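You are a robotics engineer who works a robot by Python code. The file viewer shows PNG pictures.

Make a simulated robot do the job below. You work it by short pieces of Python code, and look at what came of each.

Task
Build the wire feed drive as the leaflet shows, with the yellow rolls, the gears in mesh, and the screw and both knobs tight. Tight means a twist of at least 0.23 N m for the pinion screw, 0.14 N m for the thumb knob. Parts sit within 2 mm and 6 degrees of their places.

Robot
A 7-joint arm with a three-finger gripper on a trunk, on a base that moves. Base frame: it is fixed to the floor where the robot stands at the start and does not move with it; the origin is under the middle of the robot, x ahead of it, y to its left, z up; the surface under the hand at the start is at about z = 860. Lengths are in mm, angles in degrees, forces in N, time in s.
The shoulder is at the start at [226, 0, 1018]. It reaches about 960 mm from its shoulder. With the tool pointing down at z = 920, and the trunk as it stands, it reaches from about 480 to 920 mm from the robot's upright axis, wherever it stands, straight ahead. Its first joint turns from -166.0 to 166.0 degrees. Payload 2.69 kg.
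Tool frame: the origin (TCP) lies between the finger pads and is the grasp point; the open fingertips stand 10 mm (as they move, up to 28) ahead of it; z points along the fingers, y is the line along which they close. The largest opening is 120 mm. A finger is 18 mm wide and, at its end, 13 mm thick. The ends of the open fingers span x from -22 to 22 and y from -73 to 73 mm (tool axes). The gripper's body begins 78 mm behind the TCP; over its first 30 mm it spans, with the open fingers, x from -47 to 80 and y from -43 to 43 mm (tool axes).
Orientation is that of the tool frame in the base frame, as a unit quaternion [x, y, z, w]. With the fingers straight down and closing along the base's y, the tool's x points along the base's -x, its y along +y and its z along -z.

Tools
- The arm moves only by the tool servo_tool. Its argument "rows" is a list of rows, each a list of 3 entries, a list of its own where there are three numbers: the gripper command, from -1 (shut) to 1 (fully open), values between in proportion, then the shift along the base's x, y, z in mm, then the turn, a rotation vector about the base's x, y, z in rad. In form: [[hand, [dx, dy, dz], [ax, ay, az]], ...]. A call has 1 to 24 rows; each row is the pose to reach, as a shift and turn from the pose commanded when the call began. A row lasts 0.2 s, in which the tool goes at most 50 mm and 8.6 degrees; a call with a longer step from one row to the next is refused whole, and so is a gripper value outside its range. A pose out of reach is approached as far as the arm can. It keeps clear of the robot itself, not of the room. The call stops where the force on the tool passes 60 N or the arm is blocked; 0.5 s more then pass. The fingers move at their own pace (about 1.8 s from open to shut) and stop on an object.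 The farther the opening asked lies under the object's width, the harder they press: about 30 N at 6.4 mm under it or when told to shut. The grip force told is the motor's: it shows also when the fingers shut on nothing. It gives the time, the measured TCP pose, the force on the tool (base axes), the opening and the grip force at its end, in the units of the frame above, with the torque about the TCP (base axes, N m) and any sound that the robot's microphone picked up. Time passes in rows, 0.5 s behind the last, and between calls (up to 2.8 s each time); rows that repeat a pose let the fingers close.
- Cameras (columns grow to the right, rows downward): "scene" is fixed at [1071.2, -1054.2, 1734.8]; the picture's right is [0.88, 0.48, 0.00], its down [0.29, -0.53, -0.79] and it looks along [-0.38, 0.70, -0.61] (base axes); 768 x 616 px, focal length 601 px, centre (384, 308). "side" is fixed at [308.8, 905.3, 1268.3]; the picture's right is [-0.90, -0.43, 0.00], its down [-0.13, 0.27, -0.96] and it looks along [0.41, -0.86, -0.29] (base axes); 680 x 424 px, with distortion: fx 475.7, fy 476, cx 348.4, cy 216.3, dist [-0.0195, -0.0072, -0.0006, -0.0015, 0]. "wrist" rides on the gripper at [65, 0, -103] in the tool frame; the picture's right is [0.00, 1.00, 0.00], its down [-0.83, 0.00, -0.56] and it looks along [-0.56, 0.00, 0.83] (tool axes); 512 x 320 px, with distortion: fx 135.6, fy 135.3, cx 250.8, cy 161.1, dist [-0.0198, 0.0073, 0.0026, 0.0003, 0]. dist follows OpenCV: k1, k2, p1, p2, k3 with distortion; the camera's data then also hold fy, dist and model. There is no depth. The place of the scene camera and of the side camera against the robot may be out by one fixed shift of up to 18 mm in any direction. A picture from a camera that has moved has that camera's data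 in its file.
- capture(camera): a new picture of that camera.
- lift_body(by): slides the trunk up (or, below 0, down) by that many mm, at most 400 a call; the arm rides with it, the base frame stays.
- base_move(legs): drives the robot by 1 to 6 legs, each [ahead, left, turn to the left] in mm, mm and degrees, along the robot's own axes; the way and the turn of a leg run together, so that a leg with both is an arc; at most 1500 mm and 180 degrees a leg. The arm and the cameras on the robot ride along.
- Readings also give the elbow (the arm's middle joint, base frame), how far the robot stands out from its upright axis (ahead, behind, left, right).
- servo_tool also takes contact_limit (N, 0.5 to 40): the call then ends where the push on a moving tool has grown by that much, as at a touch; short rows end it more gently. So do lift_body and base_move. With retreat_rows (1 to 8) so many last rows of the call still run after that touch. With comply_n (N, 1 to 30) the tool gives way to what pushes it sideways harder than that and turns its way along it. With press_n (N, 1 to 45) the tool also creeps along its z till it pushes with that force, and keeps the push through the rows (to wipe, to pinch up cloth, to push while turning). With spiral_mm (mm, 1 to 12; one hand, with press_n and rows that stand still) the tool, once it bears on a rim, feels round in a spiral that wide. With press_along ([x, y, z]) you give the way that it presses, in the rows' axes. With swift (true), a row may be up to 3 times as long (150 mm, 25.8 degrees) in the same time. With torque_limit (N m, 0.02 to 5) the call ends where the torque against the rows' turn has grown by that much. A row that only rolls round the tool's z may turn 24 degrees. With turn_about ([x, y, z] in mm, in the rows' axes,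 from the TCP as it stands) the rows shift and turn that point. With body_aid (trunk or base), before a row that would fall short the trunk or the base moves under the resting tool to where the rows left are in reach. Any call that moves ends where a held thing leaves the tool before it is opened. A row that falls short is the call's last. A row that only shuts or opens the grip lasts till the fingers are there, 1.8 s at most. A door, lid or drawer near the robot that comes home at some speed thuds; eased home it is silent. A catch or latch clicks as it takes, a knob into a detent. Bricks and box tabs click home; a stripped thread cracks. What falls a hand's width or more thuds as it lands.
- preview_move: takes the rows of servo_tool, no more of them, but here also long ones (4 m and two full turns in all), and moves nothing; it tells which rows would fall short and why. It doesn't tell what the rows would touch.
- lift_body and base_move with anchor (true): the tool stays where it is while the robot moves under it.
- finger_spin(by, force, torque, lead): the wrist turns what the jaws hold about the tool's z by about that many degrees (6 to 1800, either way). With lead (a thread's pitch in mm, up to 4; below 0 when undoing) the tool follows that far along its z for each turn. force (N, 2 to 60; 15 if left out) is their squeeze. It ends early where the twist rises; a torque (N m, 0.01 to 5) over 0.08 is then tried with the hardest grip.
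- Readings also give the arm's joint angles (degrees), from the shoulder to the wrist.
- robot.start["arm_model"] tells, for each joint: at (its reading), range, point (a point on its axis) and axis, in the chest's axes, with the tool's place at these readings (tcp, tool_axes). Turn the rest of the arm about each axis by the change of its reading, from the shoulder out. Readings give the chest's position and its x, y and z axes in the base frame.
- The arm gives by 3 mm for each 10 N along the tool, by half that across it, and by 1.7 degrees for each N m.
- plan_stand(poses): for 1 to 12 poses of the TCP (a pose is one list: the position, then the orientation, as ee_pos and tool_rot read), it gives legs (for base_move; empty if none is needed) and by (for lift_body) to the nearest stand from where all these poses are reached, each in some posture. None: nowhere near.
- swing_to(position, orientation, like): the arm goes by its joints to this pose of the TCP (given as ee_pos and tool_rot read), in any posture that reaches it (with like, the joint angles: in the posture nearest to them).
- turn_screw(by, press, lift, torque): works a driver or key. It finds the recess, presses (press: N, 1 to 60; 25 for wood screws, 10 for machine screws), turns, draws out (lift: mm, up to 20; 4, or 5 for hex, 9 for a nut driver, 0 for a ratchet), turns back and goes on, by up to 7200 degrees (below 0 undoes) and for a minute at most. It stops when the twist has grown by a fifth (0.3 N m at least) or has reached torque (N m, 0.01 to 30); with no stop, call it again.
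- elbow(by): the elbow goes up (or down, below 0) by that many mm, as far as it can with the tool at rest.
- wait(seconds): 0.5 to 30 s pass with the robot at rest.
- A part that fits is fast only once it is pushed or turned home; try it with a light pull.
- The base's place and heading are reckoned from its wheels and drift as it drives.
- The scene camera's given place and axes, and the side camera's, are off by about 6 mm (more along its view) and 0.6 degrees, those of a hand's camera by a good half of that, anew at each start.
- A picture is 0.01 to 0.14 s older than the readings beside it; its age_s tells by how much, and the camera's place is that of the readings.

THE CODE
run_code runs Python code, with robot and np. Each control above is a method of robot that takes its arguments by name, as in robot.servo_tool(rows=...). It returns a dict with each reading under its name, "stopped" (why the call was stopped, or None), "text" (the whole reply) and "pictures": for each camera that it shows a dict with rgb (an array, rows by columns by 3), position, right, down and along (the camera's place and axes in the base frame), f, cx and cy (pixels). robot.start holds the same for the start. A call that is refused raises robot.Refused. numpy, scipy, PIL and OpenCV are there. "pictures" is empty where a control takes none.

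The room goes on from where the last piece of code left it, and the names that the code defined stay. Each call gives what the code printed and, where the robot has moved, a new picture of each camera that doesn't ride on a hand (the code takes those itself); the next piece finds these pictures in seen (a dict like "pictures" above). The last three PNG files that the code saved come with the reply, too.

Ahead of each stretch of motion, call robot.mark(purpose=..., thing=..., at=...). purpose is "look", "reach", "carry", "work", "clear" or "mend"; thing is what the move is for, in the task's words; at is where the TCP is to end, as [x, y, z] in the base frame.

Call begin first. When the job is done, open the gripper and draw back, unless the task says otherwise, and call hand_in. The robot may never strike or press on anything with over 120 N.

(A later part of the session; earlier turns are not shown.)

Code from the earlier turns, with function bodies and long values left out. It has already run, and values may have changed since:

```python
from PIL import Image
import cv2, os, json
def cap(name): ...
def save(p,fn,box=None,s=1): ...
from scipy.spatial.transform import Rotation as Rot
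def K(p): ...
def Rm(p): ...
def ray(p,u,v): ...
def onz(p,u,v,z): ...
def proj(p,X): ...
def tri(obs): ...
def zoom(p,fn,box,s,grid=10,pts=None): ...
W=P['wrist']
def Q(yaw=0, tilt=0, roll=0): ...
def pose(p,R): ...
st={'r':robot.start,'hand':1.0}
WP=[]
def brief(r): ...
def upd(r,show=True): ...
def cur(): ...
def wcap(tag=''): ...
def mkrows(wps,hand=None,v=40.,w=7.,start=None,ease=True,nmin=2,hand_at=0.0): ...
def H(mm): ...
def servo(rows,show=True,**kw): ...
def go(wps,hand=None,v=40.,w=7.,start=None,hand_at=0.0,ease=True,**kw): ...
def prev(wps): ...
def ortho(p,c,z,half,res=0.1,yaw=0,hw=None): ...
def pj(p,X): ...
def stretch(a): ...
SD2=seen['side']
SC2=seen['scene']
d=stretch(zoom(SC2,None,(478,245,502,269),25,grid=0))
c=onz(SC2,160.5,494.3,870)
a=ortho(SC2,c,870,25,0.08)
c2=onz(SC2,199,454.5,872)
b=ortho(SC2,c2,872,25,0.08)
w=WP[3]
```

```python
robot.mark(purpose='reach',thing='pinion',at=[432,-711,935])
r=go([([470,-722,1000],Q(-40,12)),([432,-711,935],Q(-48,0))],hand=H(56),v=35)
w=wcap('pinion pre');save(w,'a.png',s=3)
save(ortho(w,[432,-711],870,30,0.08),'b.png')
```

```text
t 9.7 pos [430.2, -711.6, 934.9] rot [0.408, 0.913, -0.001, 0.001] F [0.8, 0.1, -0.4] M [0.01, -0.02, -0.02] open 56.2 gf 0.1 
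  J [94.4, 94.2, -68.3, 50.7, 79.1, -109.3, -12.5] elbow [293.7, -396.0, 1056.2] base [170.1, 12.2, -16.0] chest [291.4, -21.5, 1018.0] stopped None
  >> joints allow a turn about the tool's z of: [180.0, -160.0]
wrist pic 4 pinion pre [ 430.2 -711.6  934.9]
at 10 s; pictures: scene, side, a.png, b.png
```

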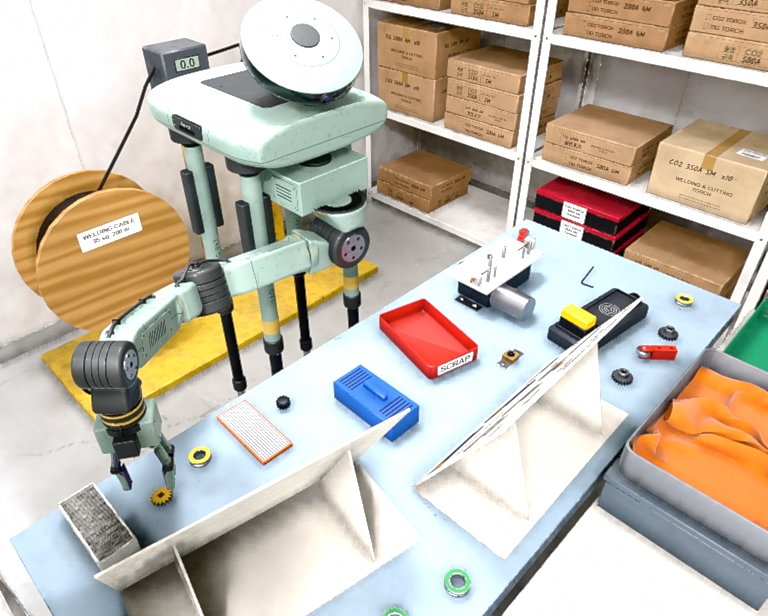

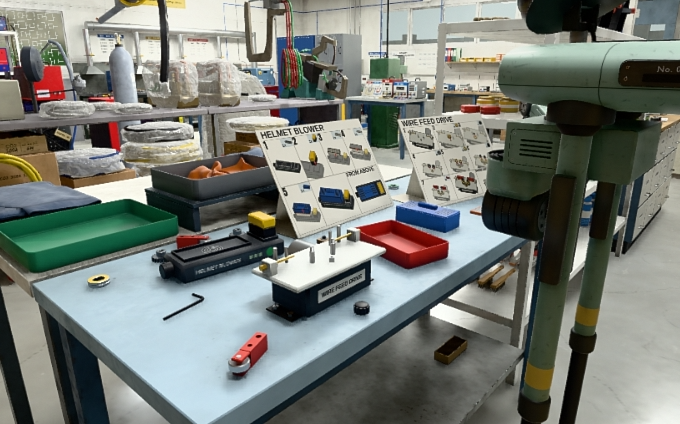

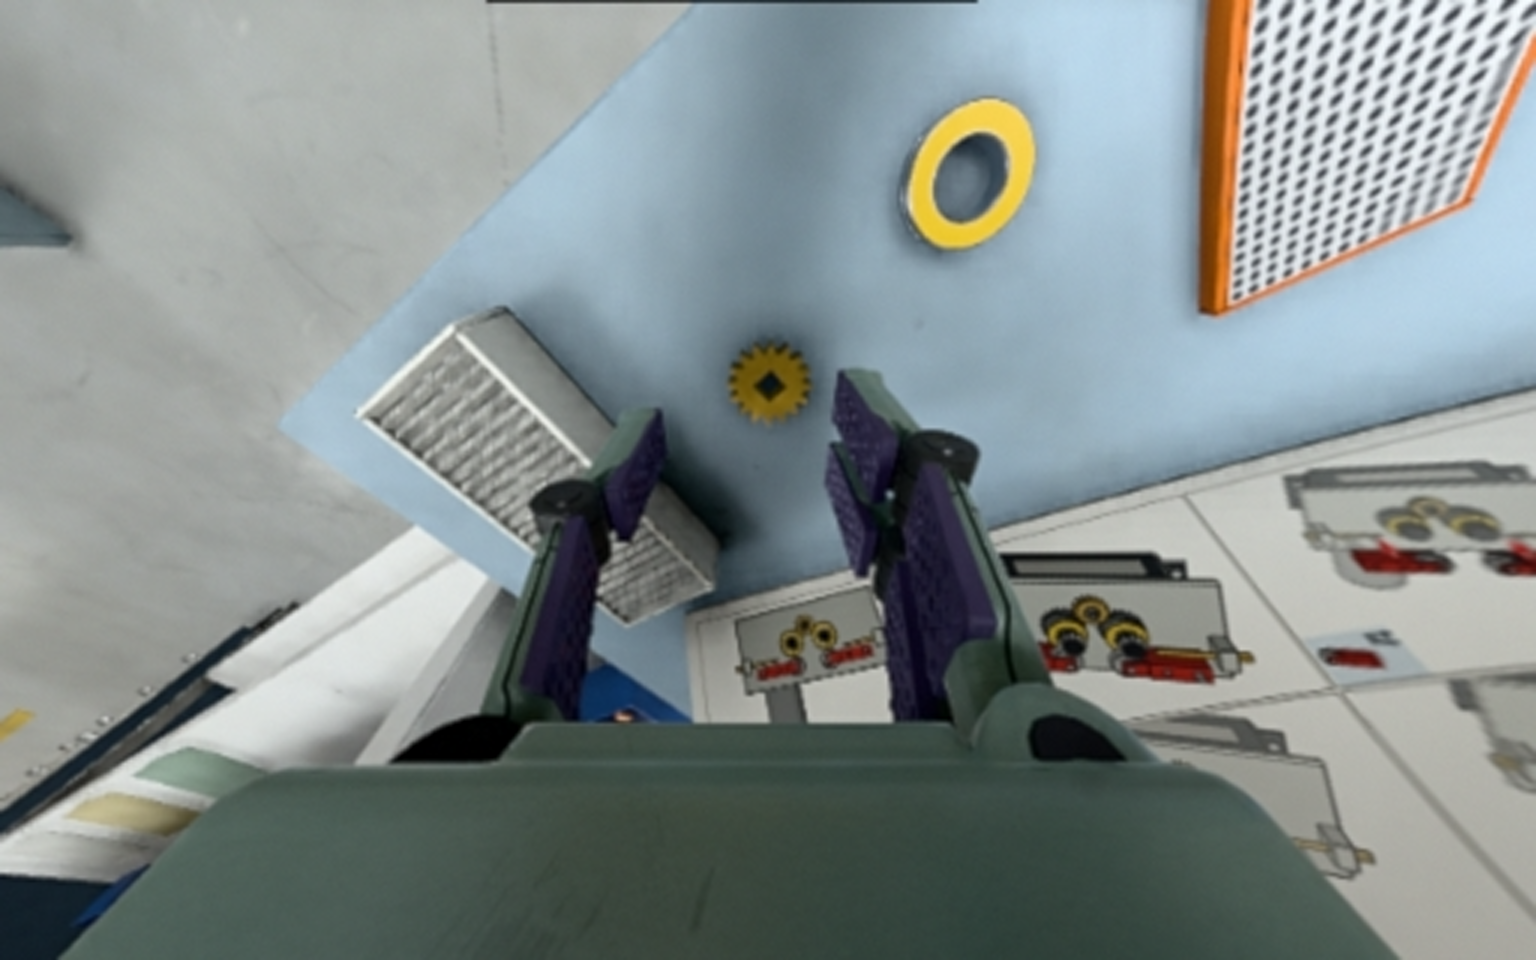

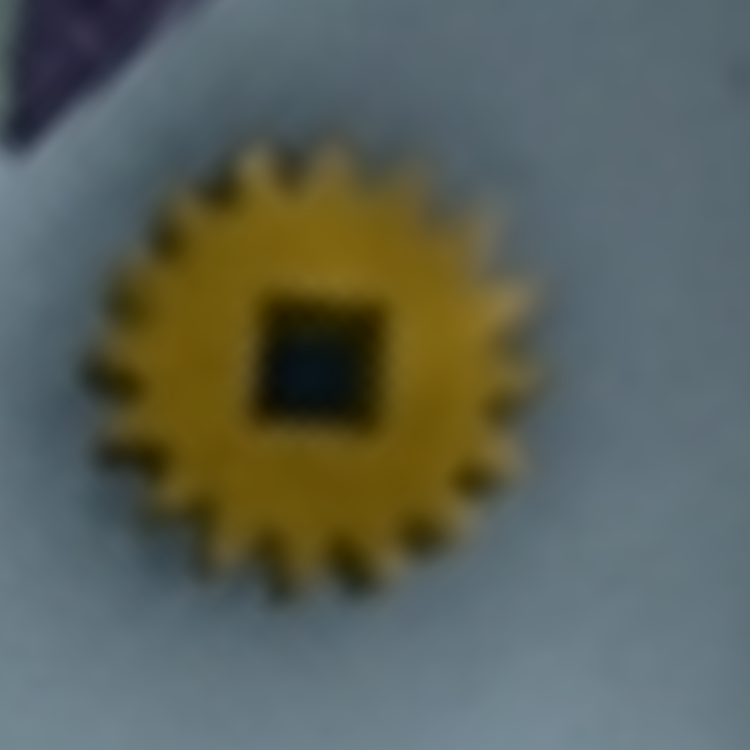

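```python
def intool(p):
    Ri=p['R'].inv(); q=dict(p); q['position']=Ri.apply(p['position']-p['tcp'])
    for k in('right','down','along'): q[k]=Ri.apply(p[k])
    return q
np.set_printoptions(precision=4)
for p in WP:
    q=intool(p);print(q['position'],q['right'],q['down'],q['along'])
np.set_printoptions(precision=2)
q=intool(WP[1])
pts=pj(q,[[9,-60,10],[-9,-60,10],[22,60,10],[4,60,10],[-4,60,10],[-22,60,10]]);print(pts)
A=zoom(WP[3],None,(150,125,200,175),14,pts=pts);B=zoom(WP[1],None,(298,125,348,175),14,pts=pts)
pts=pj(q,[[x,y,z] for z in (22,25,28) for x,y in((9,-28.1),(-9,-28.1),(22,28.1),(4,28.1),(-4,28.1),(-22,28.1))])
C=zoom(WP[4],None,(190,115,240,165),14,pts=pts);E=zoom(WP[4],None,(260,115,310,165),14,pts=pts)
Image.fromarray(np.vstack([np.hstack([A,B]),np.hstack([C,E])])).save('a.png')
```

```text
[  65.8   -1.2 -102.3] [0.0051 1.     0.0013] [-0.8312  0.0049 -0.556 ] [-0.556   0.0017  0.8312]
[  66.9091   -0.5176 -103.1   ] [ 0.0031  1.     -0.001 ] [-0.8317  0.002  -0.5553] [-0.5554  0.0026  0.8316]
[  65.7759   -0.1468 -102.8033] [0.0046 1.     0.0038] [-0.8312  0.0059 -0.556 ] [-0.556  -0.0006  0.8312]
[  66.3942   -1.2177 -103.2834] [0.0053 1.     0.0013] [-0.8305  0.005  -0.5569] [-0.5569  0.0019  0.8305]
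[  63.678    -1.3658 -103.0673] [0.0025 1.     0.0016] [-0.8313  0.003  -0.5559] [-0.5559  0.      0.8312]
[[186.85 145.42]
 [191.41 161.37]
 [318.98 132.61]
 [313.76 150.37]
 [311.68 157.43]
 [307.44 171.74]]
at 10 s; pictures: a.png
```

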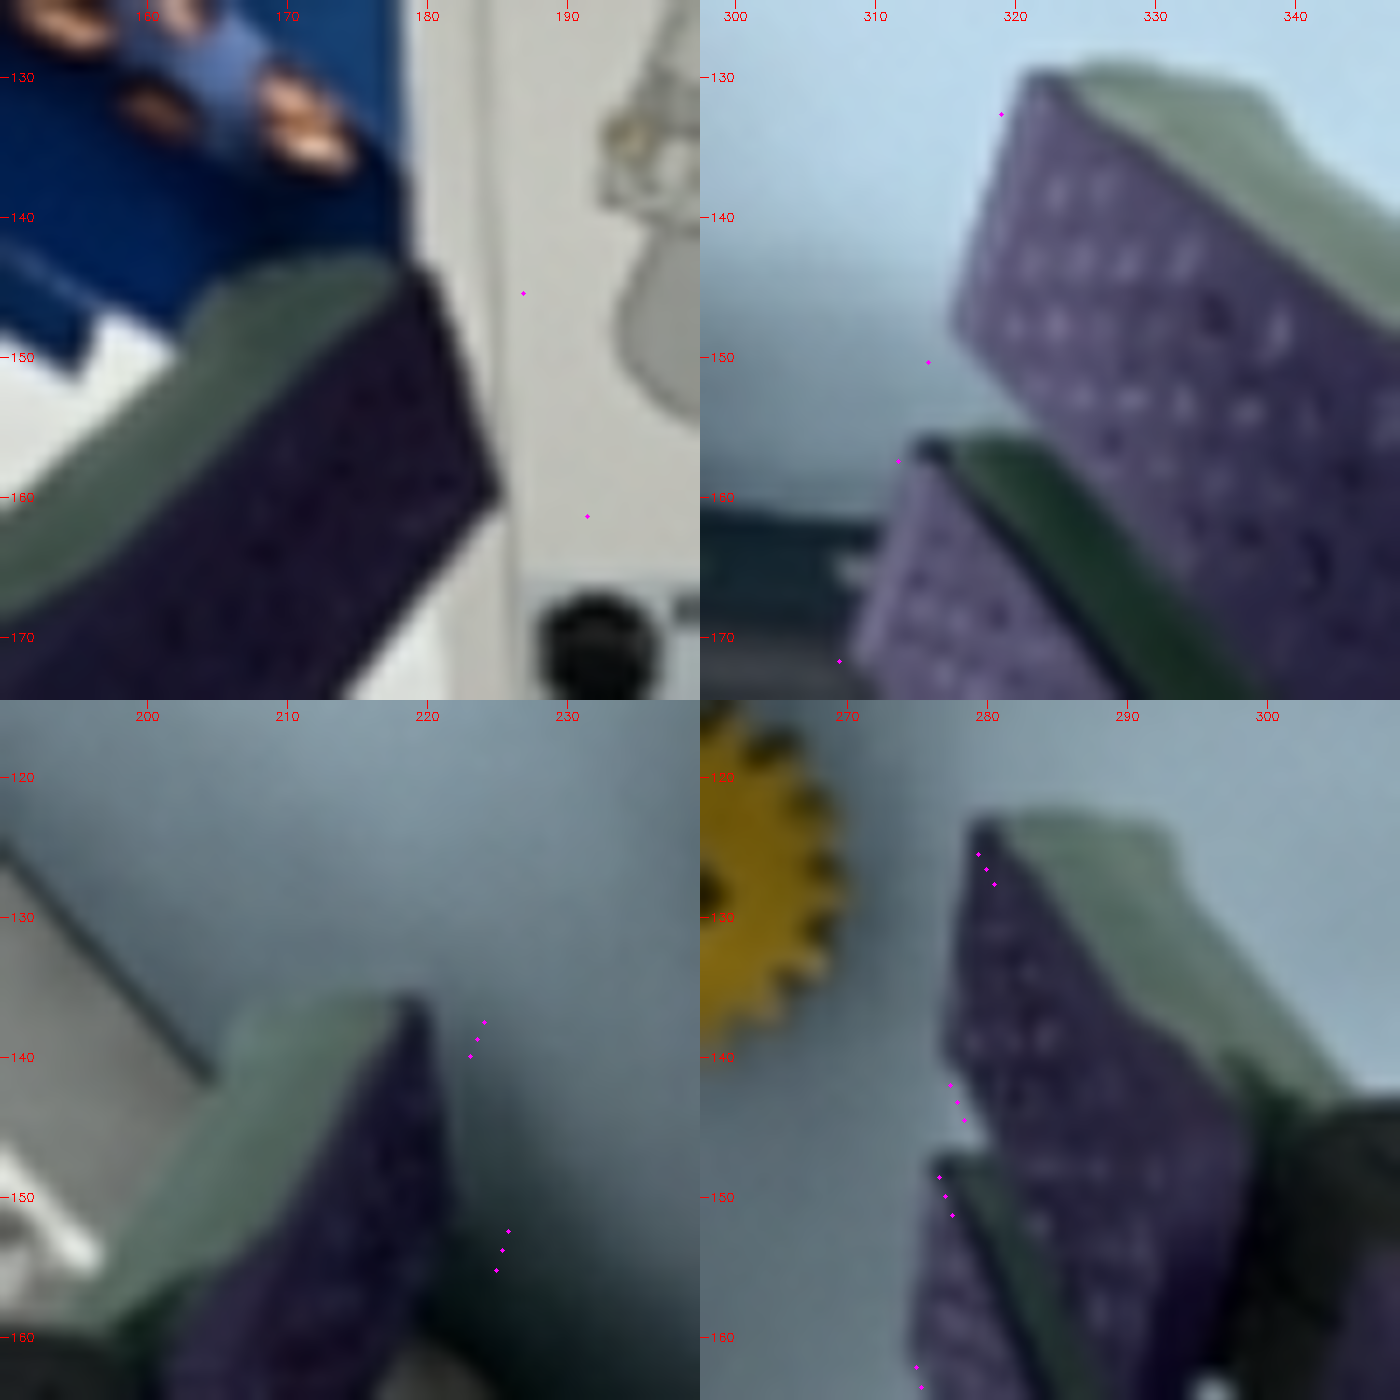

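```python
np.set_printoptions(precision=4)
for i in range(2):
    r=robot.wait(seconds=0.5);upd(r)
    p=dict(robot.capture(camera='wrist')['pictures']['wrist']);p['tcp']=np.array(r['ee_pos']);p['R']=Rot.from_quat(r['tool_rot'])
    q=intool(p);print(p['position'],q['position'],q['right'],q['down'],q['along'])
print(WP[4]['position'])
print(r['text'])
np.set_printoptions(precision=2)
```

```text
t 10.2 pos [430.6, -711.7, 934.9] rot [0.408, 0.913, -0.001, 0.0] F [0.3, 0.0, -0.2] M [0.0, -0.04, -0.02] open 56.2 gf 0.0 
  J [94.3, 94.2, -68.3, 50.7, 79.1, -109.3, -12.6] elbow [291.9, -396.4, 1056.0] base [170.1, 12.2, -16.0] chest [291.4, -21.5, 1018.0] stopped None
[ 386.9 -664.9 1037.8] [  63.9328   -1.5242 -102.9496] [0.0034 1.     0.0008] [-0.8302  0.0033 -0.5574] [-0.5574  0.0013  0.8302]
t 10.7 pos [430.6, -711.7, 935.0] rot [0.408, 0.913, -0.001, 0.0] F [0.3, 0.5, -0.3] M [-0.01, 0.0, -0.01] open 56.2 gf 0.0 
  J [94.4, 94.2, -68.3, 50.7, 79.1, -109.3, -12.6] elbow [294.7, -397.1, 1059.1] base [170.1, 12.2, -16.0] chest [291.4, -21.5, 1018.0] stopped None
[ 386.9 -664.9 1037.9] [  63.9328   -1.5242 -102.9496] [0.0035 1.     0.0008] [-0.8301  0.0033 -0.5576] [-0.5577  0.0013  0.8301]
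[ 386.6 -664.8 1037.8]
t: 10.7
ee_pos: [430.6, -711.7, 935.0]
tool_rot: [0.408, 0.913, -0.001, 0.0]
force: [0.3, 0.5, -0.3]
mean force: [0.06, 0.26, 0.2]
moment: [-0.01, 0.0, -0.01]
opening: 56.2
grasp_force: 0.0
joint angles: [94.4, 94.2, -68.3, 50.7, 79.1, -109.3, -12.6]
elbow: [294.7, -397.1, 1059.1]
trunk travel left (down, up): [-595.0, 18.0]
robot x, y, heading: [170.1, 12.2, -16.0]
stands out: [501.0, 306.0, 306.0, 676.0]
chest position: [291.4, -21.5, 1018.0]
chest axes: [[0.9615, -0.2748, 0.0], [0.2748, 0.9615, 0.0], [0.0, 0.0, 1.0]]
at 11 s; pictures: scene, side
```

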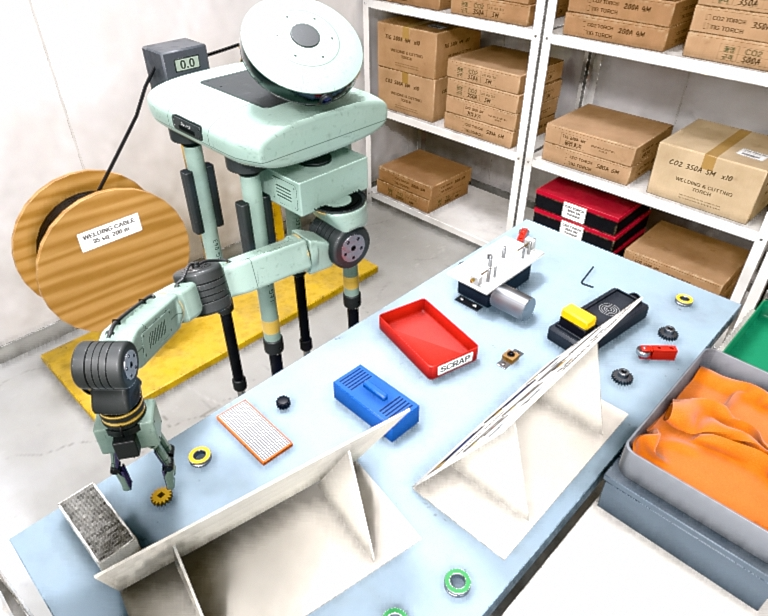

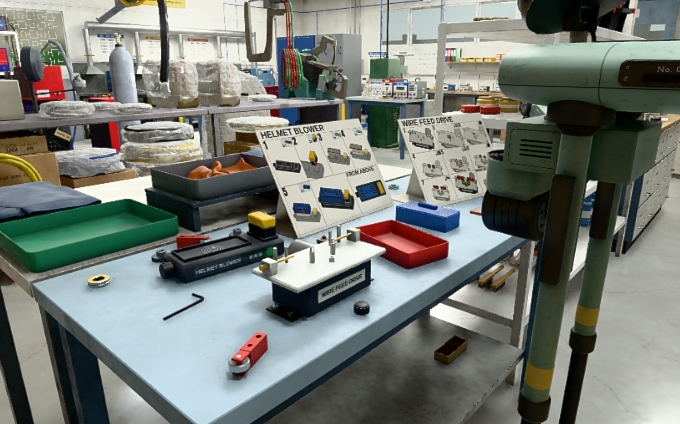

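```python
from scipy.optimize import least_squares
A0=np.array([680.3,-478.5,863.5]);B0=np.array([494.5,-856.4,865])
def f3(u,v): return 511-u/3+.33,319-v/3+.33
T0=tri([(WP[3],*f3(252,231)),(WP[2],*f3(590,292))])[0];print(T0)
ex=(B0-A0)/np.linalg.norm(B0-A0);ey=T0-A0;ey-=ex*(ey@ex);ey/=np.linalg.norm(ey)
def rect(p,res=0.5):
    jj,ii=np.meshgrid(np.arange(900),np.arange(660))
    X=A0+(jj*res-15)[...,None]*ex+(315-ii*res)[...,None]*ey
    uv=pj(p,X).astype(np.float32); return cv2.remap(p['rgb'],uv[...,0],uv[...,1],cv2.INTER_CUBIC),uv
RE=[rect(WP[i]) for i in (2,3,4)]
Image.fromarray(np.vstack([np.hstack([RE[0][0],RE[1][0]]),np.hstack([RE[2][0],RE[2][0]*0])])).save('a.png')
```

```text
[ 816.29 -542.79 1124.09]
at 11 s; pictures: a.png
```

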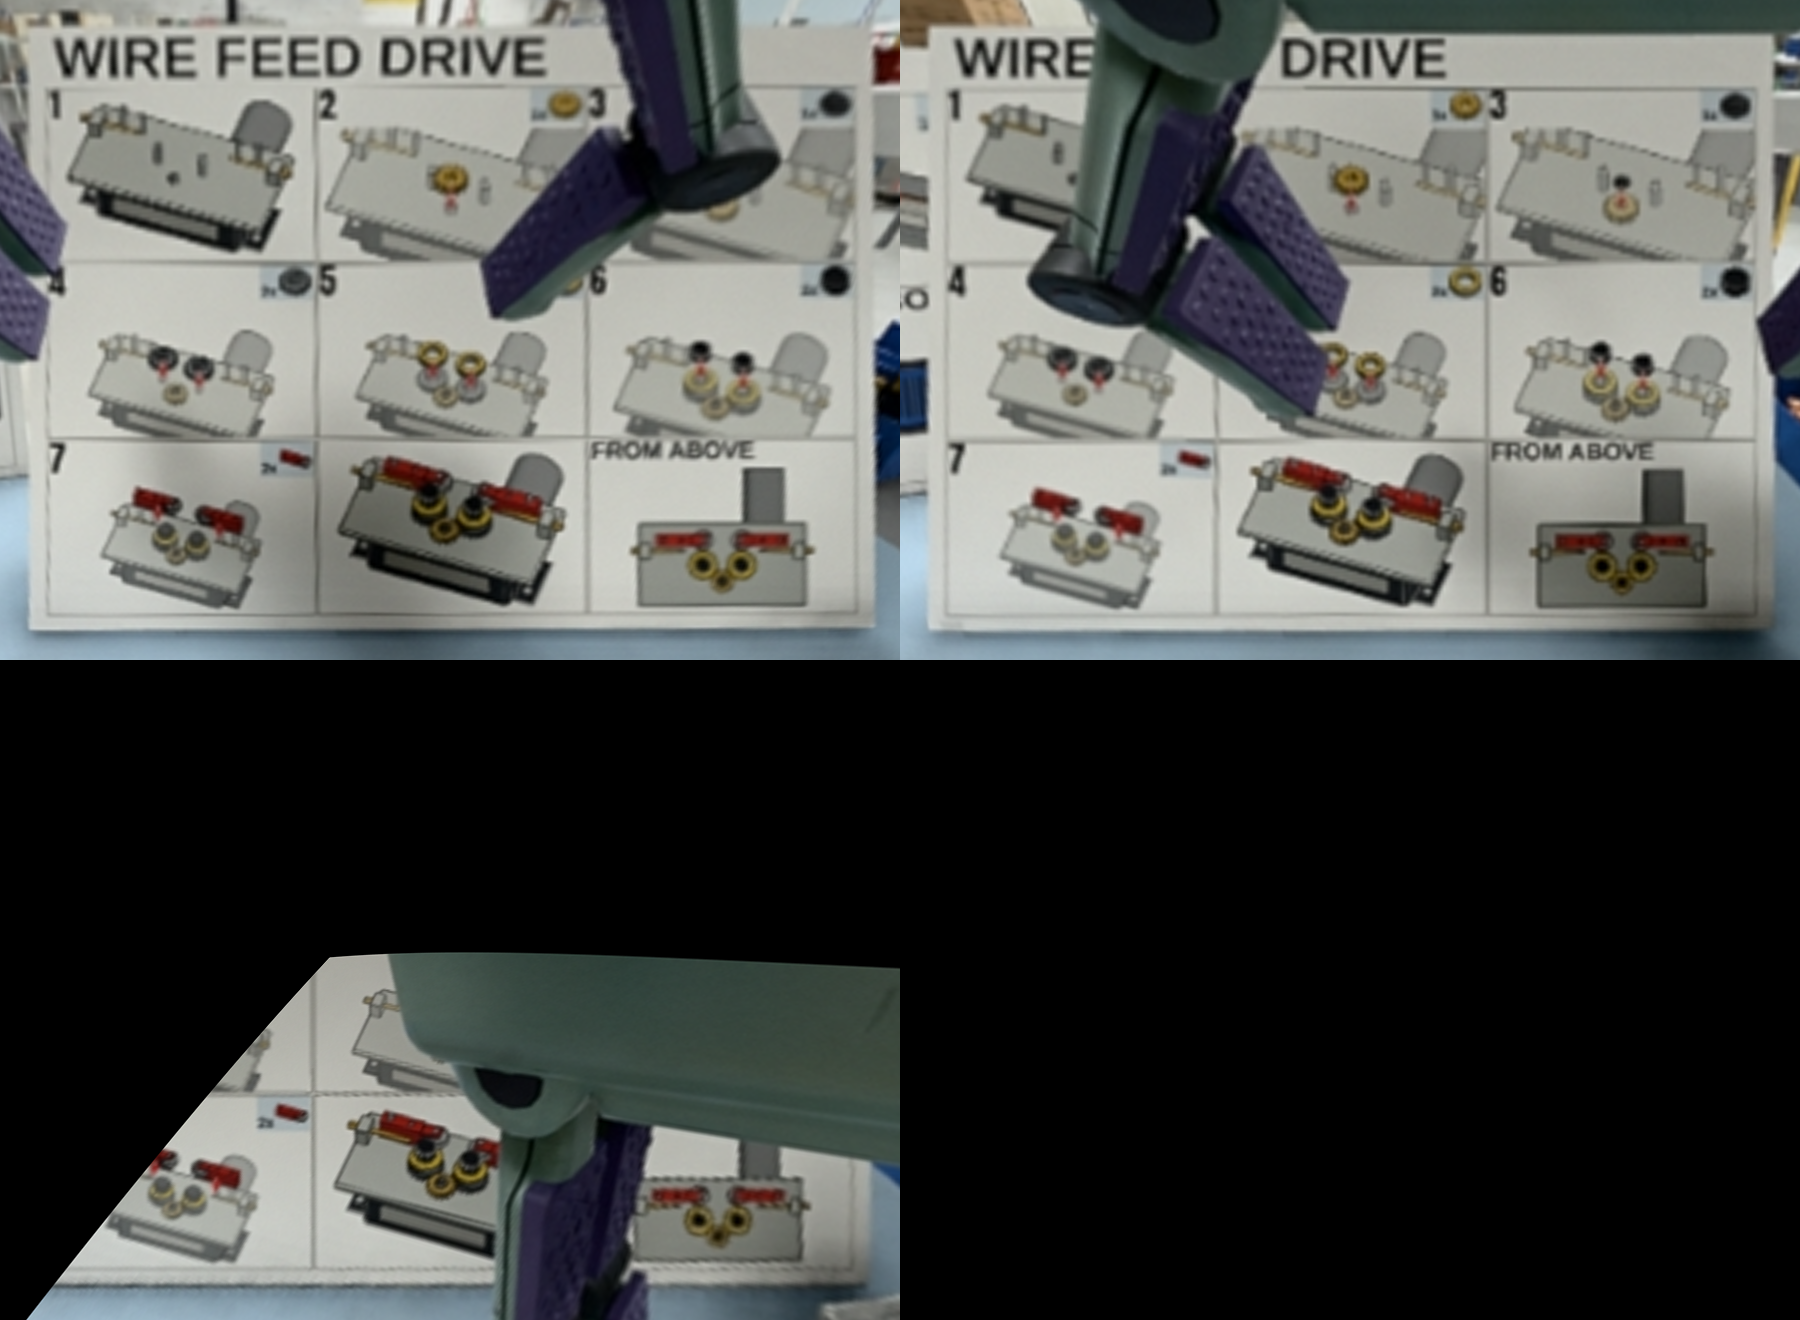

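```python
G=[cv2.GaussianBlur(cv2.cvtColor(a,cv2.COLOR_RGB2GRAY).astype(np.float32),(0,0),1.0) for a,_ in RE]
def match(g0,g1,x,y,h=24,s=10):
    t=g0[y-h:y+h+1,x-h:x+h+1];I=g1[y-h-s:y+h+s+1,x-h-s:x+h+s+1]
    if I.shape!=(2*(h+s)+1,)*2 or I.min()<1: return None
    m=cv2.matchTemplate(I,t,cv2.TM_CCOEFF_NORMED);i,j=np.unravel_index(m.argmax(),m.shape)
    if m[i,j]<0.88 or i in(0,2*s) or j in(0,2*s): return None
    dx=.5*(m[i,j-1]-m[i,j+1])/(m[i,j-1]-2*m[i,j]+m[i,j+1]);dy=.5*(m[i-1,j]-m[i+1,j])/(m[i-1,j]-2*m[i,j]+m[i+1,j])
    return x+j-s+dx,y+i-s+dy
mask=np.zeros(G[0].shape,np.uint8);mask[55:605,58:846]=1
cs=cv2.goodFeaturesToTrack(G[0],200,0.01,25,mask=mask,blockSize=15)[:,0].astype(int)
tracks=[]
def r2uv(i,x,y): return pj(WP[i],A0+(x*.5-15)*ex+(315-y*.5)*ey)
for x,y in cs:
    o=[(2,*r2uv(2,x,y))]
    for k in(1,2):
        m=match(G[0],G[k],x,y)
        if m: o.append((2+k,*r2uv(2+k,*m)))
    if len(o)>1: tracks.append(o)
print(len(tracks),sum(any(t[0]==4 for t in o) for o in tracks))
a_=np.arcsin(0.556)
CR0=Rot.from_matrix(np.array([[0,1,0],[-np.cos(a_),0,-np.sin(a_)],[-np.sin(a_),0,np.cos(a_)]]).T);CP0=np.array([65.,0,-103])
def camfrom(p,tcp,R,m):
    q=dict(p);M=(R*CR0*Rot.from_rotvec(np.radians(m[3:6]))).as_matrix()
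    q['position']=tcp+R.apply(CP0+m[:3]);q['right'],q['down'],q['along']=M.T;q['tcp']=tcp;q['R']=R;return q
FT=np.array([[9,-60,10],[-9,-60,10],[22,60,10],[4,60,10],[-4,60,10],[-22,60,10.]])
FO=np.array([[180.3,143.5],[185.5,160.5],[320.8,129.4],[315.2,148.4],[312.8,155.7],[308.2,171.3]])
def ba(tracks,ids,usef):
    X0=np.array([tri([(WP[i],u,v) for i,u,v in o])[0] for o in tracks]);n=len(ids)
    idx={i:([k for k,o in enumerate(tracks) for t in o if t[0]==i],np.array([t[1:] for o in tracks for t in o if t[0]==i])) for i in ids}
    def res(x):
        m=x[:6];d=x[8:8+6*n].reshape(n,6);X=x[8+6*n:].reshape(-1,3)
        out=[m[:3]/4,m[3:]/0.5,d[:,:3].ravel()/0.7,d[:,3:].ravel()/0.1,x[6:8]/[6,1.5]]
        for k,i in enumerate(ids):
            c=camfrom(WP[i],WP[i]['tcp']+d[k,:3],Rot.from_rotvec(np.radians(d[k,3:]))*WP[i]['R'],m)
            out.append((pj(c,X[idx[i][0]])-idx[i][1]).ravel()/0.25)
        if usef:
            c=camfrom(WP[0],np.zeros(3),Rot.identity(),m);F=FT.copy();F[:,2]+=x[6];F[:,1]+=np.sign(F[:,1])*x[7]
            out.append((pj(c,F)-FO).ravel()/0.4)
        return np.concatenate(out)
    s=least_squares(res,np.r_[np.zeros(8+6*n),X0.ravel()],loss='soft_l1')
    sd=np.sqrt(np.diag(np.linalg.inv(s.jac.T@s.jac)))
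    print('m',s.x[:8],'sd',sd[:8],'cost',s.cost,'\n',s.x[8:8+6*n].reshape(n,6),s.fun[-12:]);return s
s1=ba(tracks,[2,3,4],False);s2=ba(tracks,[2,3,4],True)
```

```text
138 38
m [-3.38  0.47  0.97 -0.11  0.16 -0.02  0.    0.  ] sd [1.85 3.5  2.59 0.38 0.23 0.19 6.   1.5 ] cost 8.91238739388984 
 [[ 0.27 -0.14 -0.01  0.03  0.01 -0.05]
 [-0.16  0.37  0.05 -0.02 -0.03  0.07]
 [-0.1  -0.2  -0.04  0.    0.01 -0.  ]] [-0.23  0.35 -0.1   0.43  0.18 -0.28 -0.02 -0.12  0.03 -0.16  0.49 -0.15]
m [-2.92  1.77  2.09 -0.05  0.15  0.01 -3.58  0.02] sd [0.69 0.51 1.73 0.28 0.18 0.12 2.3  0.67] cost 9.611262513403052 
 [[ 0.25 -0.13  0.03  0.03  0.01 -0.05]
 [-0.18  0.37  0.03 -0.02 -0.03  0.07]
 [-0.06 -0.21 -0.07  0.    0.02  0.  ]] [-0.2  -0.09  0.23 -0.1  -0.13 -0.15 -0.26  0.07  0.14  0.67  0.31 -0.35]
at 11 s; pictures: none, as the robot has not moved
```

```python
MNT=s2.x[:6].copy()
def C(p): 
    if isinstance(p,int): p=WP[p]
    return camfrom(p,p['tcp'],p['R'],MNT)
def CT(p): 
    if isinstance(p,int): p=WP[p]
    return camfrom(p,np.zeros(3),Rot.identity(),MNT)
def onplane(p,u,v,ax,val):
    r=ray(p,u,v);o=np.array(p['position']);return o+r*(val-o[ax])/r[ax]
ct=CT(4)
for (u,v),x in (((220.2,135.5),9),((278.8,122.6),22),((276.6,140),4),((275.7,146.9),-4)): print(onplane(ct,u,v,0,x))
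from scipy.ndimage import gaussian_filter, map_coordinates
def backplane(p,box,z,ss=4):
    x0,y0,x1,y1=box
    uu,vv=np.meshgrid(x0-.5+(np.arange((x1-x0)*ss)+.5)/ss,y0-.5+(np.arange((y1-y0)*ss)+.5)/ss)
    k,d=K(p);x=cv2.undistortPointsIter(np.stack([uu,vv],-1).reshape(-1,1,2),k,d,None,None,(3,50,1e-9))[:,0]
    r=np.c_[x,np.ones(len(x))]@Rm(p);return r.reshape(*uu.shape,3)
def gearphase(p,c,z,N,rr,feat,sector=None):
    th=np.radians(np.arange(0,360,1.));
    if sector: th=np.radians(np.arange(sector[0],sector[1],1.))
    out=0
    for r_ in rr:
        uv=pj(p,np.c_[c[0]+r_*np.cos(th),c[1]+r_*np.sin(th),np.full(len(th),z)])
        s=map_coordinates(feat,[uv[:,1],uv[:,0]],order=3);s-=s.mean();out=out+(s*np.exp(1j*N*th)).mean()
    return np.degrees(np.angle(out))/N,abs(out)/len(rr)
c4=C(4);f=c4['rgb'].astype(float);fy=f[...,0]-f[...,2]*0.3
from scipy.optimize import minimize
for z in (868,870,872):
    c=onz(c4,256,128.2,z)
    s=minimize(lambda x:-gearphase(c4,x,z,16,[15.5,16.5],fy)[1],c[:2],method='Nelder-Mead',options=dict(initial_simplex=c[:2]+np.array([[0,0],[.5,0],[0,.5]])))
    print(z,c,s.x,gearphase(c4,s.x,z,16,[15.5,16.5],fy))
def overlay(p,c,z,half,res,yaw=0,circles=(),polys=(),hw=None):
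    a=ortho(p,c,z,half,res,yaw,hw).copy();n,m=a.shape[:2];t=np.radians(yaw);up=np.array([np.cos(t),np.sin(t)]);rt=np.array([np.sin(t),-np.cos(t)])
    def px(X):
        X=np.array(X,float)
        if len(X)==3:
            o=np.array(p['position']);X=o+(X-o)*(z-o[2])/(X[2]-o[2])
        d=X[:2]-np.array(c[:2]);return (d@rt/res+m/2-.5,n/2-.5-d@up/res)
    ps=list(polys)
    for cc,r_ in circles:
        ps.append([np.array(cc,float)+np.array([r_*np.cos(k),r_*np.sin(k),0])[:len(cc)] for k in np.linspace(0,2*np.pi,72)])
    for pl in ps: cv2.polylines(a,[np.int32(np.array([px(X) for X in pl])*16)],True,(255,0,255),1,cv2.LINE_AA,4)
    return a
c=onz(c4,256,128.2,870);c2=onz(c4,323.3,58.7,872);print(c2)
Image.fromarray(np.hstack([overlay(c4,c,870,28,.08,circles=[(c,18),(c,13.5)]),overlay(c4,c2,872,28,.08,circles=[(c2,20),(c2,11)])])).save('a.png')
for o in ([(C(2),*f3(538,861)),(C(3),*f3(178,787))],[(C(2),*f3(1446,857)),(C(3),*f3(1009,772)),(C(4),686/3-.33,617/3-.33)]): print(tri(o))
```

```text
[  9.   -27.97  23.68]
[22.   28.15 23.43]
[ 4.   28.08 24.  ]
[-4.   28.04 24.3 ]
868 [ 436.49 -705.39  868.  ] [ 436.85 -705.46] (np.float64(-4.250958070864622), np.float64(7.994650629567151))
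870 [ 435.94 -704.89  870.  ] [ 436.31 -704.99] (np.float64(-4.253310455162876), np.float64(7.943455872464962))
872 [ 435.39 -704.4   872.  ] [ 435.77 -704.52] (np.float64(-4.258584281112485), np.float64(7.798968374179832))
[ 435.65 -608.87  872.  ]
(array([ 686.27, -477.34,  865.23]), [array([-0.2,  0.5]), array([ 0.4, -0.5])])
(array([ 500.71, -852.72,  868.41]), [array([-0.4, -0. ]), array([1. , 0.4]), array([-0.6, -0.1])])
at 11 s; pictures: a.png
```

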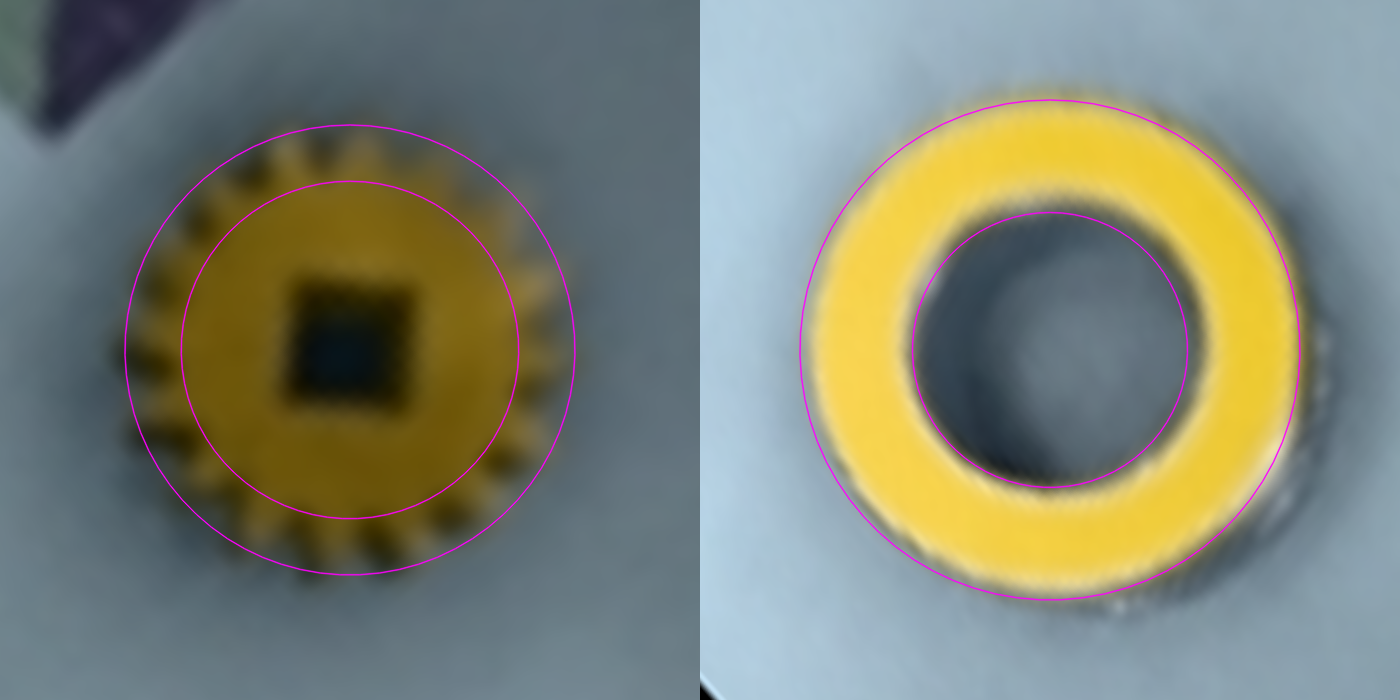

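```python
PIN0=np.array([436.2,-705.0]);ROLL1=np.array([436.0,-609.4])
robot.mark(purpose='reach',thing='pinion',at=[436.2,-705,888])
r=go([([435,-706,915],Q(-49.3)),([436.2,-705,896],Q(-49.3))],hand=H(46),v=20,start=cur())
h=H(46)
rows=[[h,[0,0,-1.5*(i+1)],[0,0,0]] for i in range(11)]+[[h,[0,0,-16.5+2.5],[0,0,0]]]
r=servo(rows,contact_limit=3,retreat_rows=1);st['cmd']=None
w=wcap('pinion down');zoom(w,'a.png',(190,100,310,200),10)
```

```text
t 11.9 pos [439.2, -704.6, 895.6] rot [0.415, 0.91, 0.0, 0.002] F [-0.7, -0.2, -0.4] M [-0.03, 0.03, -0.02] open 45.8 gf 0.0 
  J [97.0, 90.7, -70.6, 57.3, 79.8, -106.6, -8.0] elbow [277.5, -395.6, 1031.4] base [170.1, 12.2, -16.0] chest [291.5, -21.5, 1018.0] stopped None
  >> joints allow a turn about the tool's z of: [180.0, -160.0]
t 14.4 pos [436.3, -703.5, 890.1] rot [0.415, 0.91, 0.001, 0.002] F [0.5, 0.7, 0.2] M [-0.02, 0.01, 0.01] open 45.8 gf 0.2 
  J [97.1, 90.1, -70.5, 57.5, 79.4, -106.3, -7.9] elbow [275.8, -391.0, 1031.5] base [170.1, 12.2, -16.0] chest [291.4, -21.5, 1018.0] stopped None
  >> joints allow a turn about the tool's z of: [180.0, -160.0] | a touch in row 7; it went on from row 12
wrist pic 5 pinion down [ 436.3 -703.5  890.1]
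at 14 s; pictures: scene, side, a.png
```

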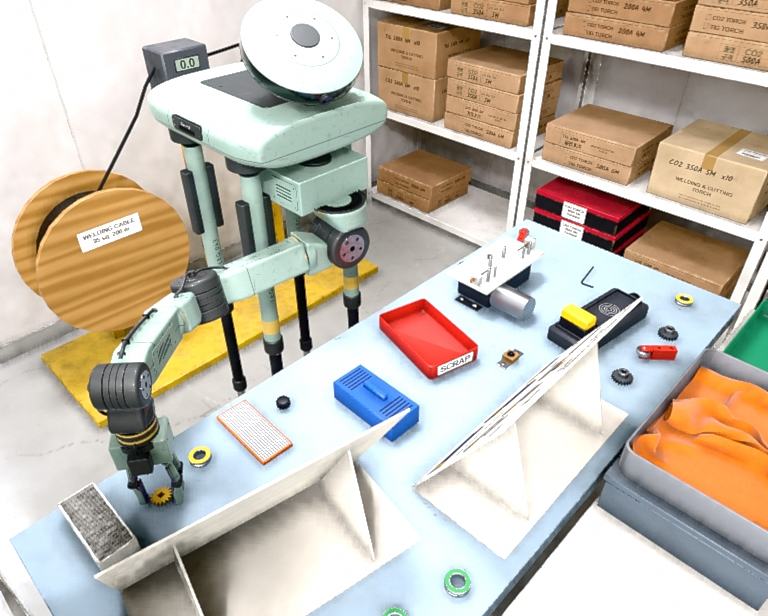

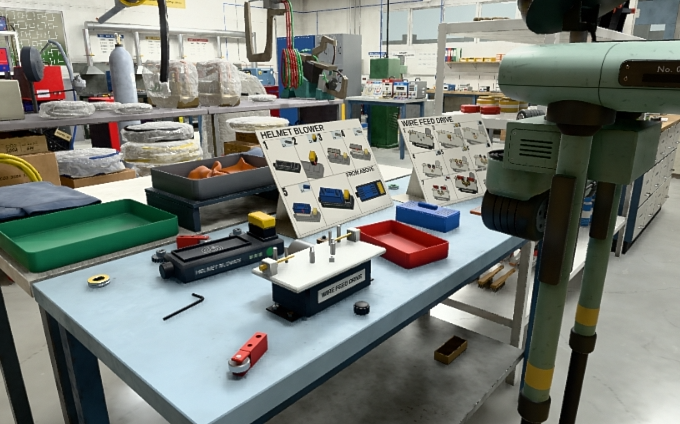

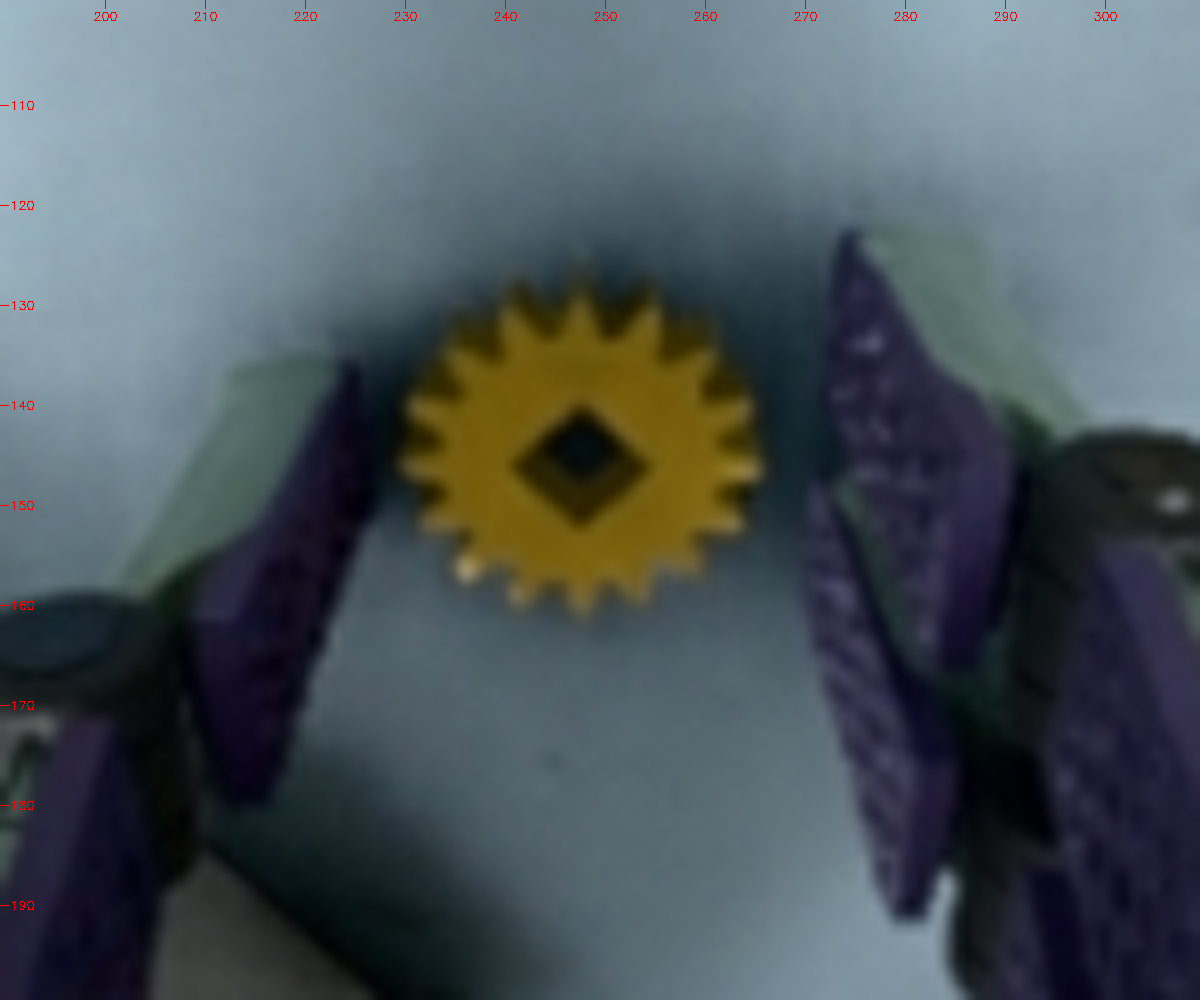

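```python
FLIP=Rot.from_quat([0,1,0,0])
def CH(p):
    """camera in the 'hand-level' frame: origin TCP, x = -tool x, y = tool y, z up"""
    if isinstance(p,int): p=WP[p]
    return camfrom(p,np.zeros(3),FLIP,MNT)
def fitshape(p,box,layers,x0,sig=0.75,feat=None,mask=None,show=None,ss=4,fixed=None):
    """layers(x,XY) -> list of soft masks back to front; XY(z) gives the plane coordinates. colours are solved linearly"""
    rays=backplane(p,box,0,ss);o=np.array(p['position']);x0_,y0_,x1_,y1_=box
    img=p['rgb'][y0_:y1_,x0_:x1_].astype(float)
    if feat is not None: img=np.atleast_3d(feat(img))
    h,w=img.shape[:2];Wt=np.ones((h,w)) if mask is None else mask
    def XY(z): return o[:2]+rays[...,:2]*((z-o[2])/rays[...,2])[...,None]
    def model(x):
        ms=layers(x,XY);vis=[];rem=np.ones(rays.shape[:2])
        for m in ms[::-1]: vis.append(rem*m);rem=rem*(1-m)
        gy,gx=np.mgrid[-1:1:h*1j,-1:1:w*1j]
        B=[gaussian_filter(v,sig*ss*0.93,mode='nearest').reshape(h,ss,w,ss).mean((1,3)) for v in vis+[rem]]
        B+=[B[-1]*gx,B[-1]*gy,B[-1]*(gx*gx+gy*gy)]
        B=np.stack(B,-1).reshape(h*w,-1);wv=Wt.reshape(-1,1)
        co=np.linalg.lstsq(B*wv,img.reshape(h*w,-1)*wv,rcond=1e-4)[0];return (B@co).reshape(img.shape)
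    x0=np.array(x0,float)
    s=least_squares(lambda d:((model(x0+d-1)-img)*Wt[...,None]).ravel(),np.ones(len(x0)),diff_step=0.02,max_nfev=40)
    x=x0+s.x-1
    if show:
        a=np.hstack([img,model(x)]);a=np.clip(a,0,255).astype(np.uint8) if feat is None else stretch(a[...,0]);k=max(1,int(700/w))
        Image.fromarray(cv2.resize(a,None,fx=k,fy=k,interpolation=cv2.INTER_CUBIC)).save(show)
    return x,np.sqrt(np.mean(s.fun**2))
def soft(d,w=0.25): return np.clip(0.5-d/w,0,1)
def disc(P,c,r): return soft(np.hypot(P[...,0]-c[0],P[...,1]-c[1])-r)
def rectm(P,c,a,hx,hy):
    t=np.radians(a);d=P-np.array(c[:2]);u=d[...,0]*np.cos(t)+d[...,1]*np.sin(t);v=-d[...,0]*np.sin(t)+d[...,1]*np.cos(t)
    return soft(np.maximum(abs(u)-hx,abs(v)-hy))
def gearm(P,c,a,N,ro,ri,wt=0.5,wr=1.9):
    d=P-np.array(c[:2]);r=np.hypot(d[...,0],d[...,1]);th=(np.arctan2(d[...,1],d[...,0])-np.radians(a)+np.pi/N)%(2*np.pi/N)-np.pi/N
    hw=wr+(wt-wr)*(r-ri)/(ro-ri)
    return np.maximum(soft(r-ri),np.minimum(soft(r-ro),soft(abs(th)*r-hw)))
def sweep(fn,XY,z0,z1,n=8): return np.max([fn(XY(z)) for z in np.linspace(z0,z1,n)],0)
def pinion_layers(x,XY):
    g=lambda P:gearm(P,x,x[3],16,18,13.5)
    return [sweep(g,XY,x[2]-x[5],x[2]),g(XY(x[2])),rectm(XY(x[2]),x,x[3],x[4],x[4]),rectm(XY(x[2]),x,x[3],x[4],x[4])*rectm(XY(x[2]-x[5]),x,x[3],x[4],x[4])]
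print(fitshape(CH(5),(228,123,269,165),pinion_layers,[0,-1,-20,45,5.2,10],show='a.png'))
print(fitshape(C(4),(239,109,274,145),pinion_layers,[436,-705,870,-4,5.2,10],show='b.png'))
for (u,v),x in (((225.3,135.2),9),((273.6,122.2),22),((270.8,147.3),-4)): print(onplane(CT(5),u,v,0,x))
print(intool(WP[5])['position'])
```

```text
(array([ -1.68,  -0.99, -14.57,  44.51,   4.82,   8.7 ]), np.float64(13.34145325465247))
(array([ 436.96, -705.52,  867.24,   -4.5 ,    5.03,   11.05]), np.float64(6.827167400835155))
[  9.   -23.06  24.4 ]
[22.   23.47 24.57]
[-4.   22.82 23.4 ]
[  63.31   -1.5  -102.98]
at 14 s; pictures: a.png, b.png
```

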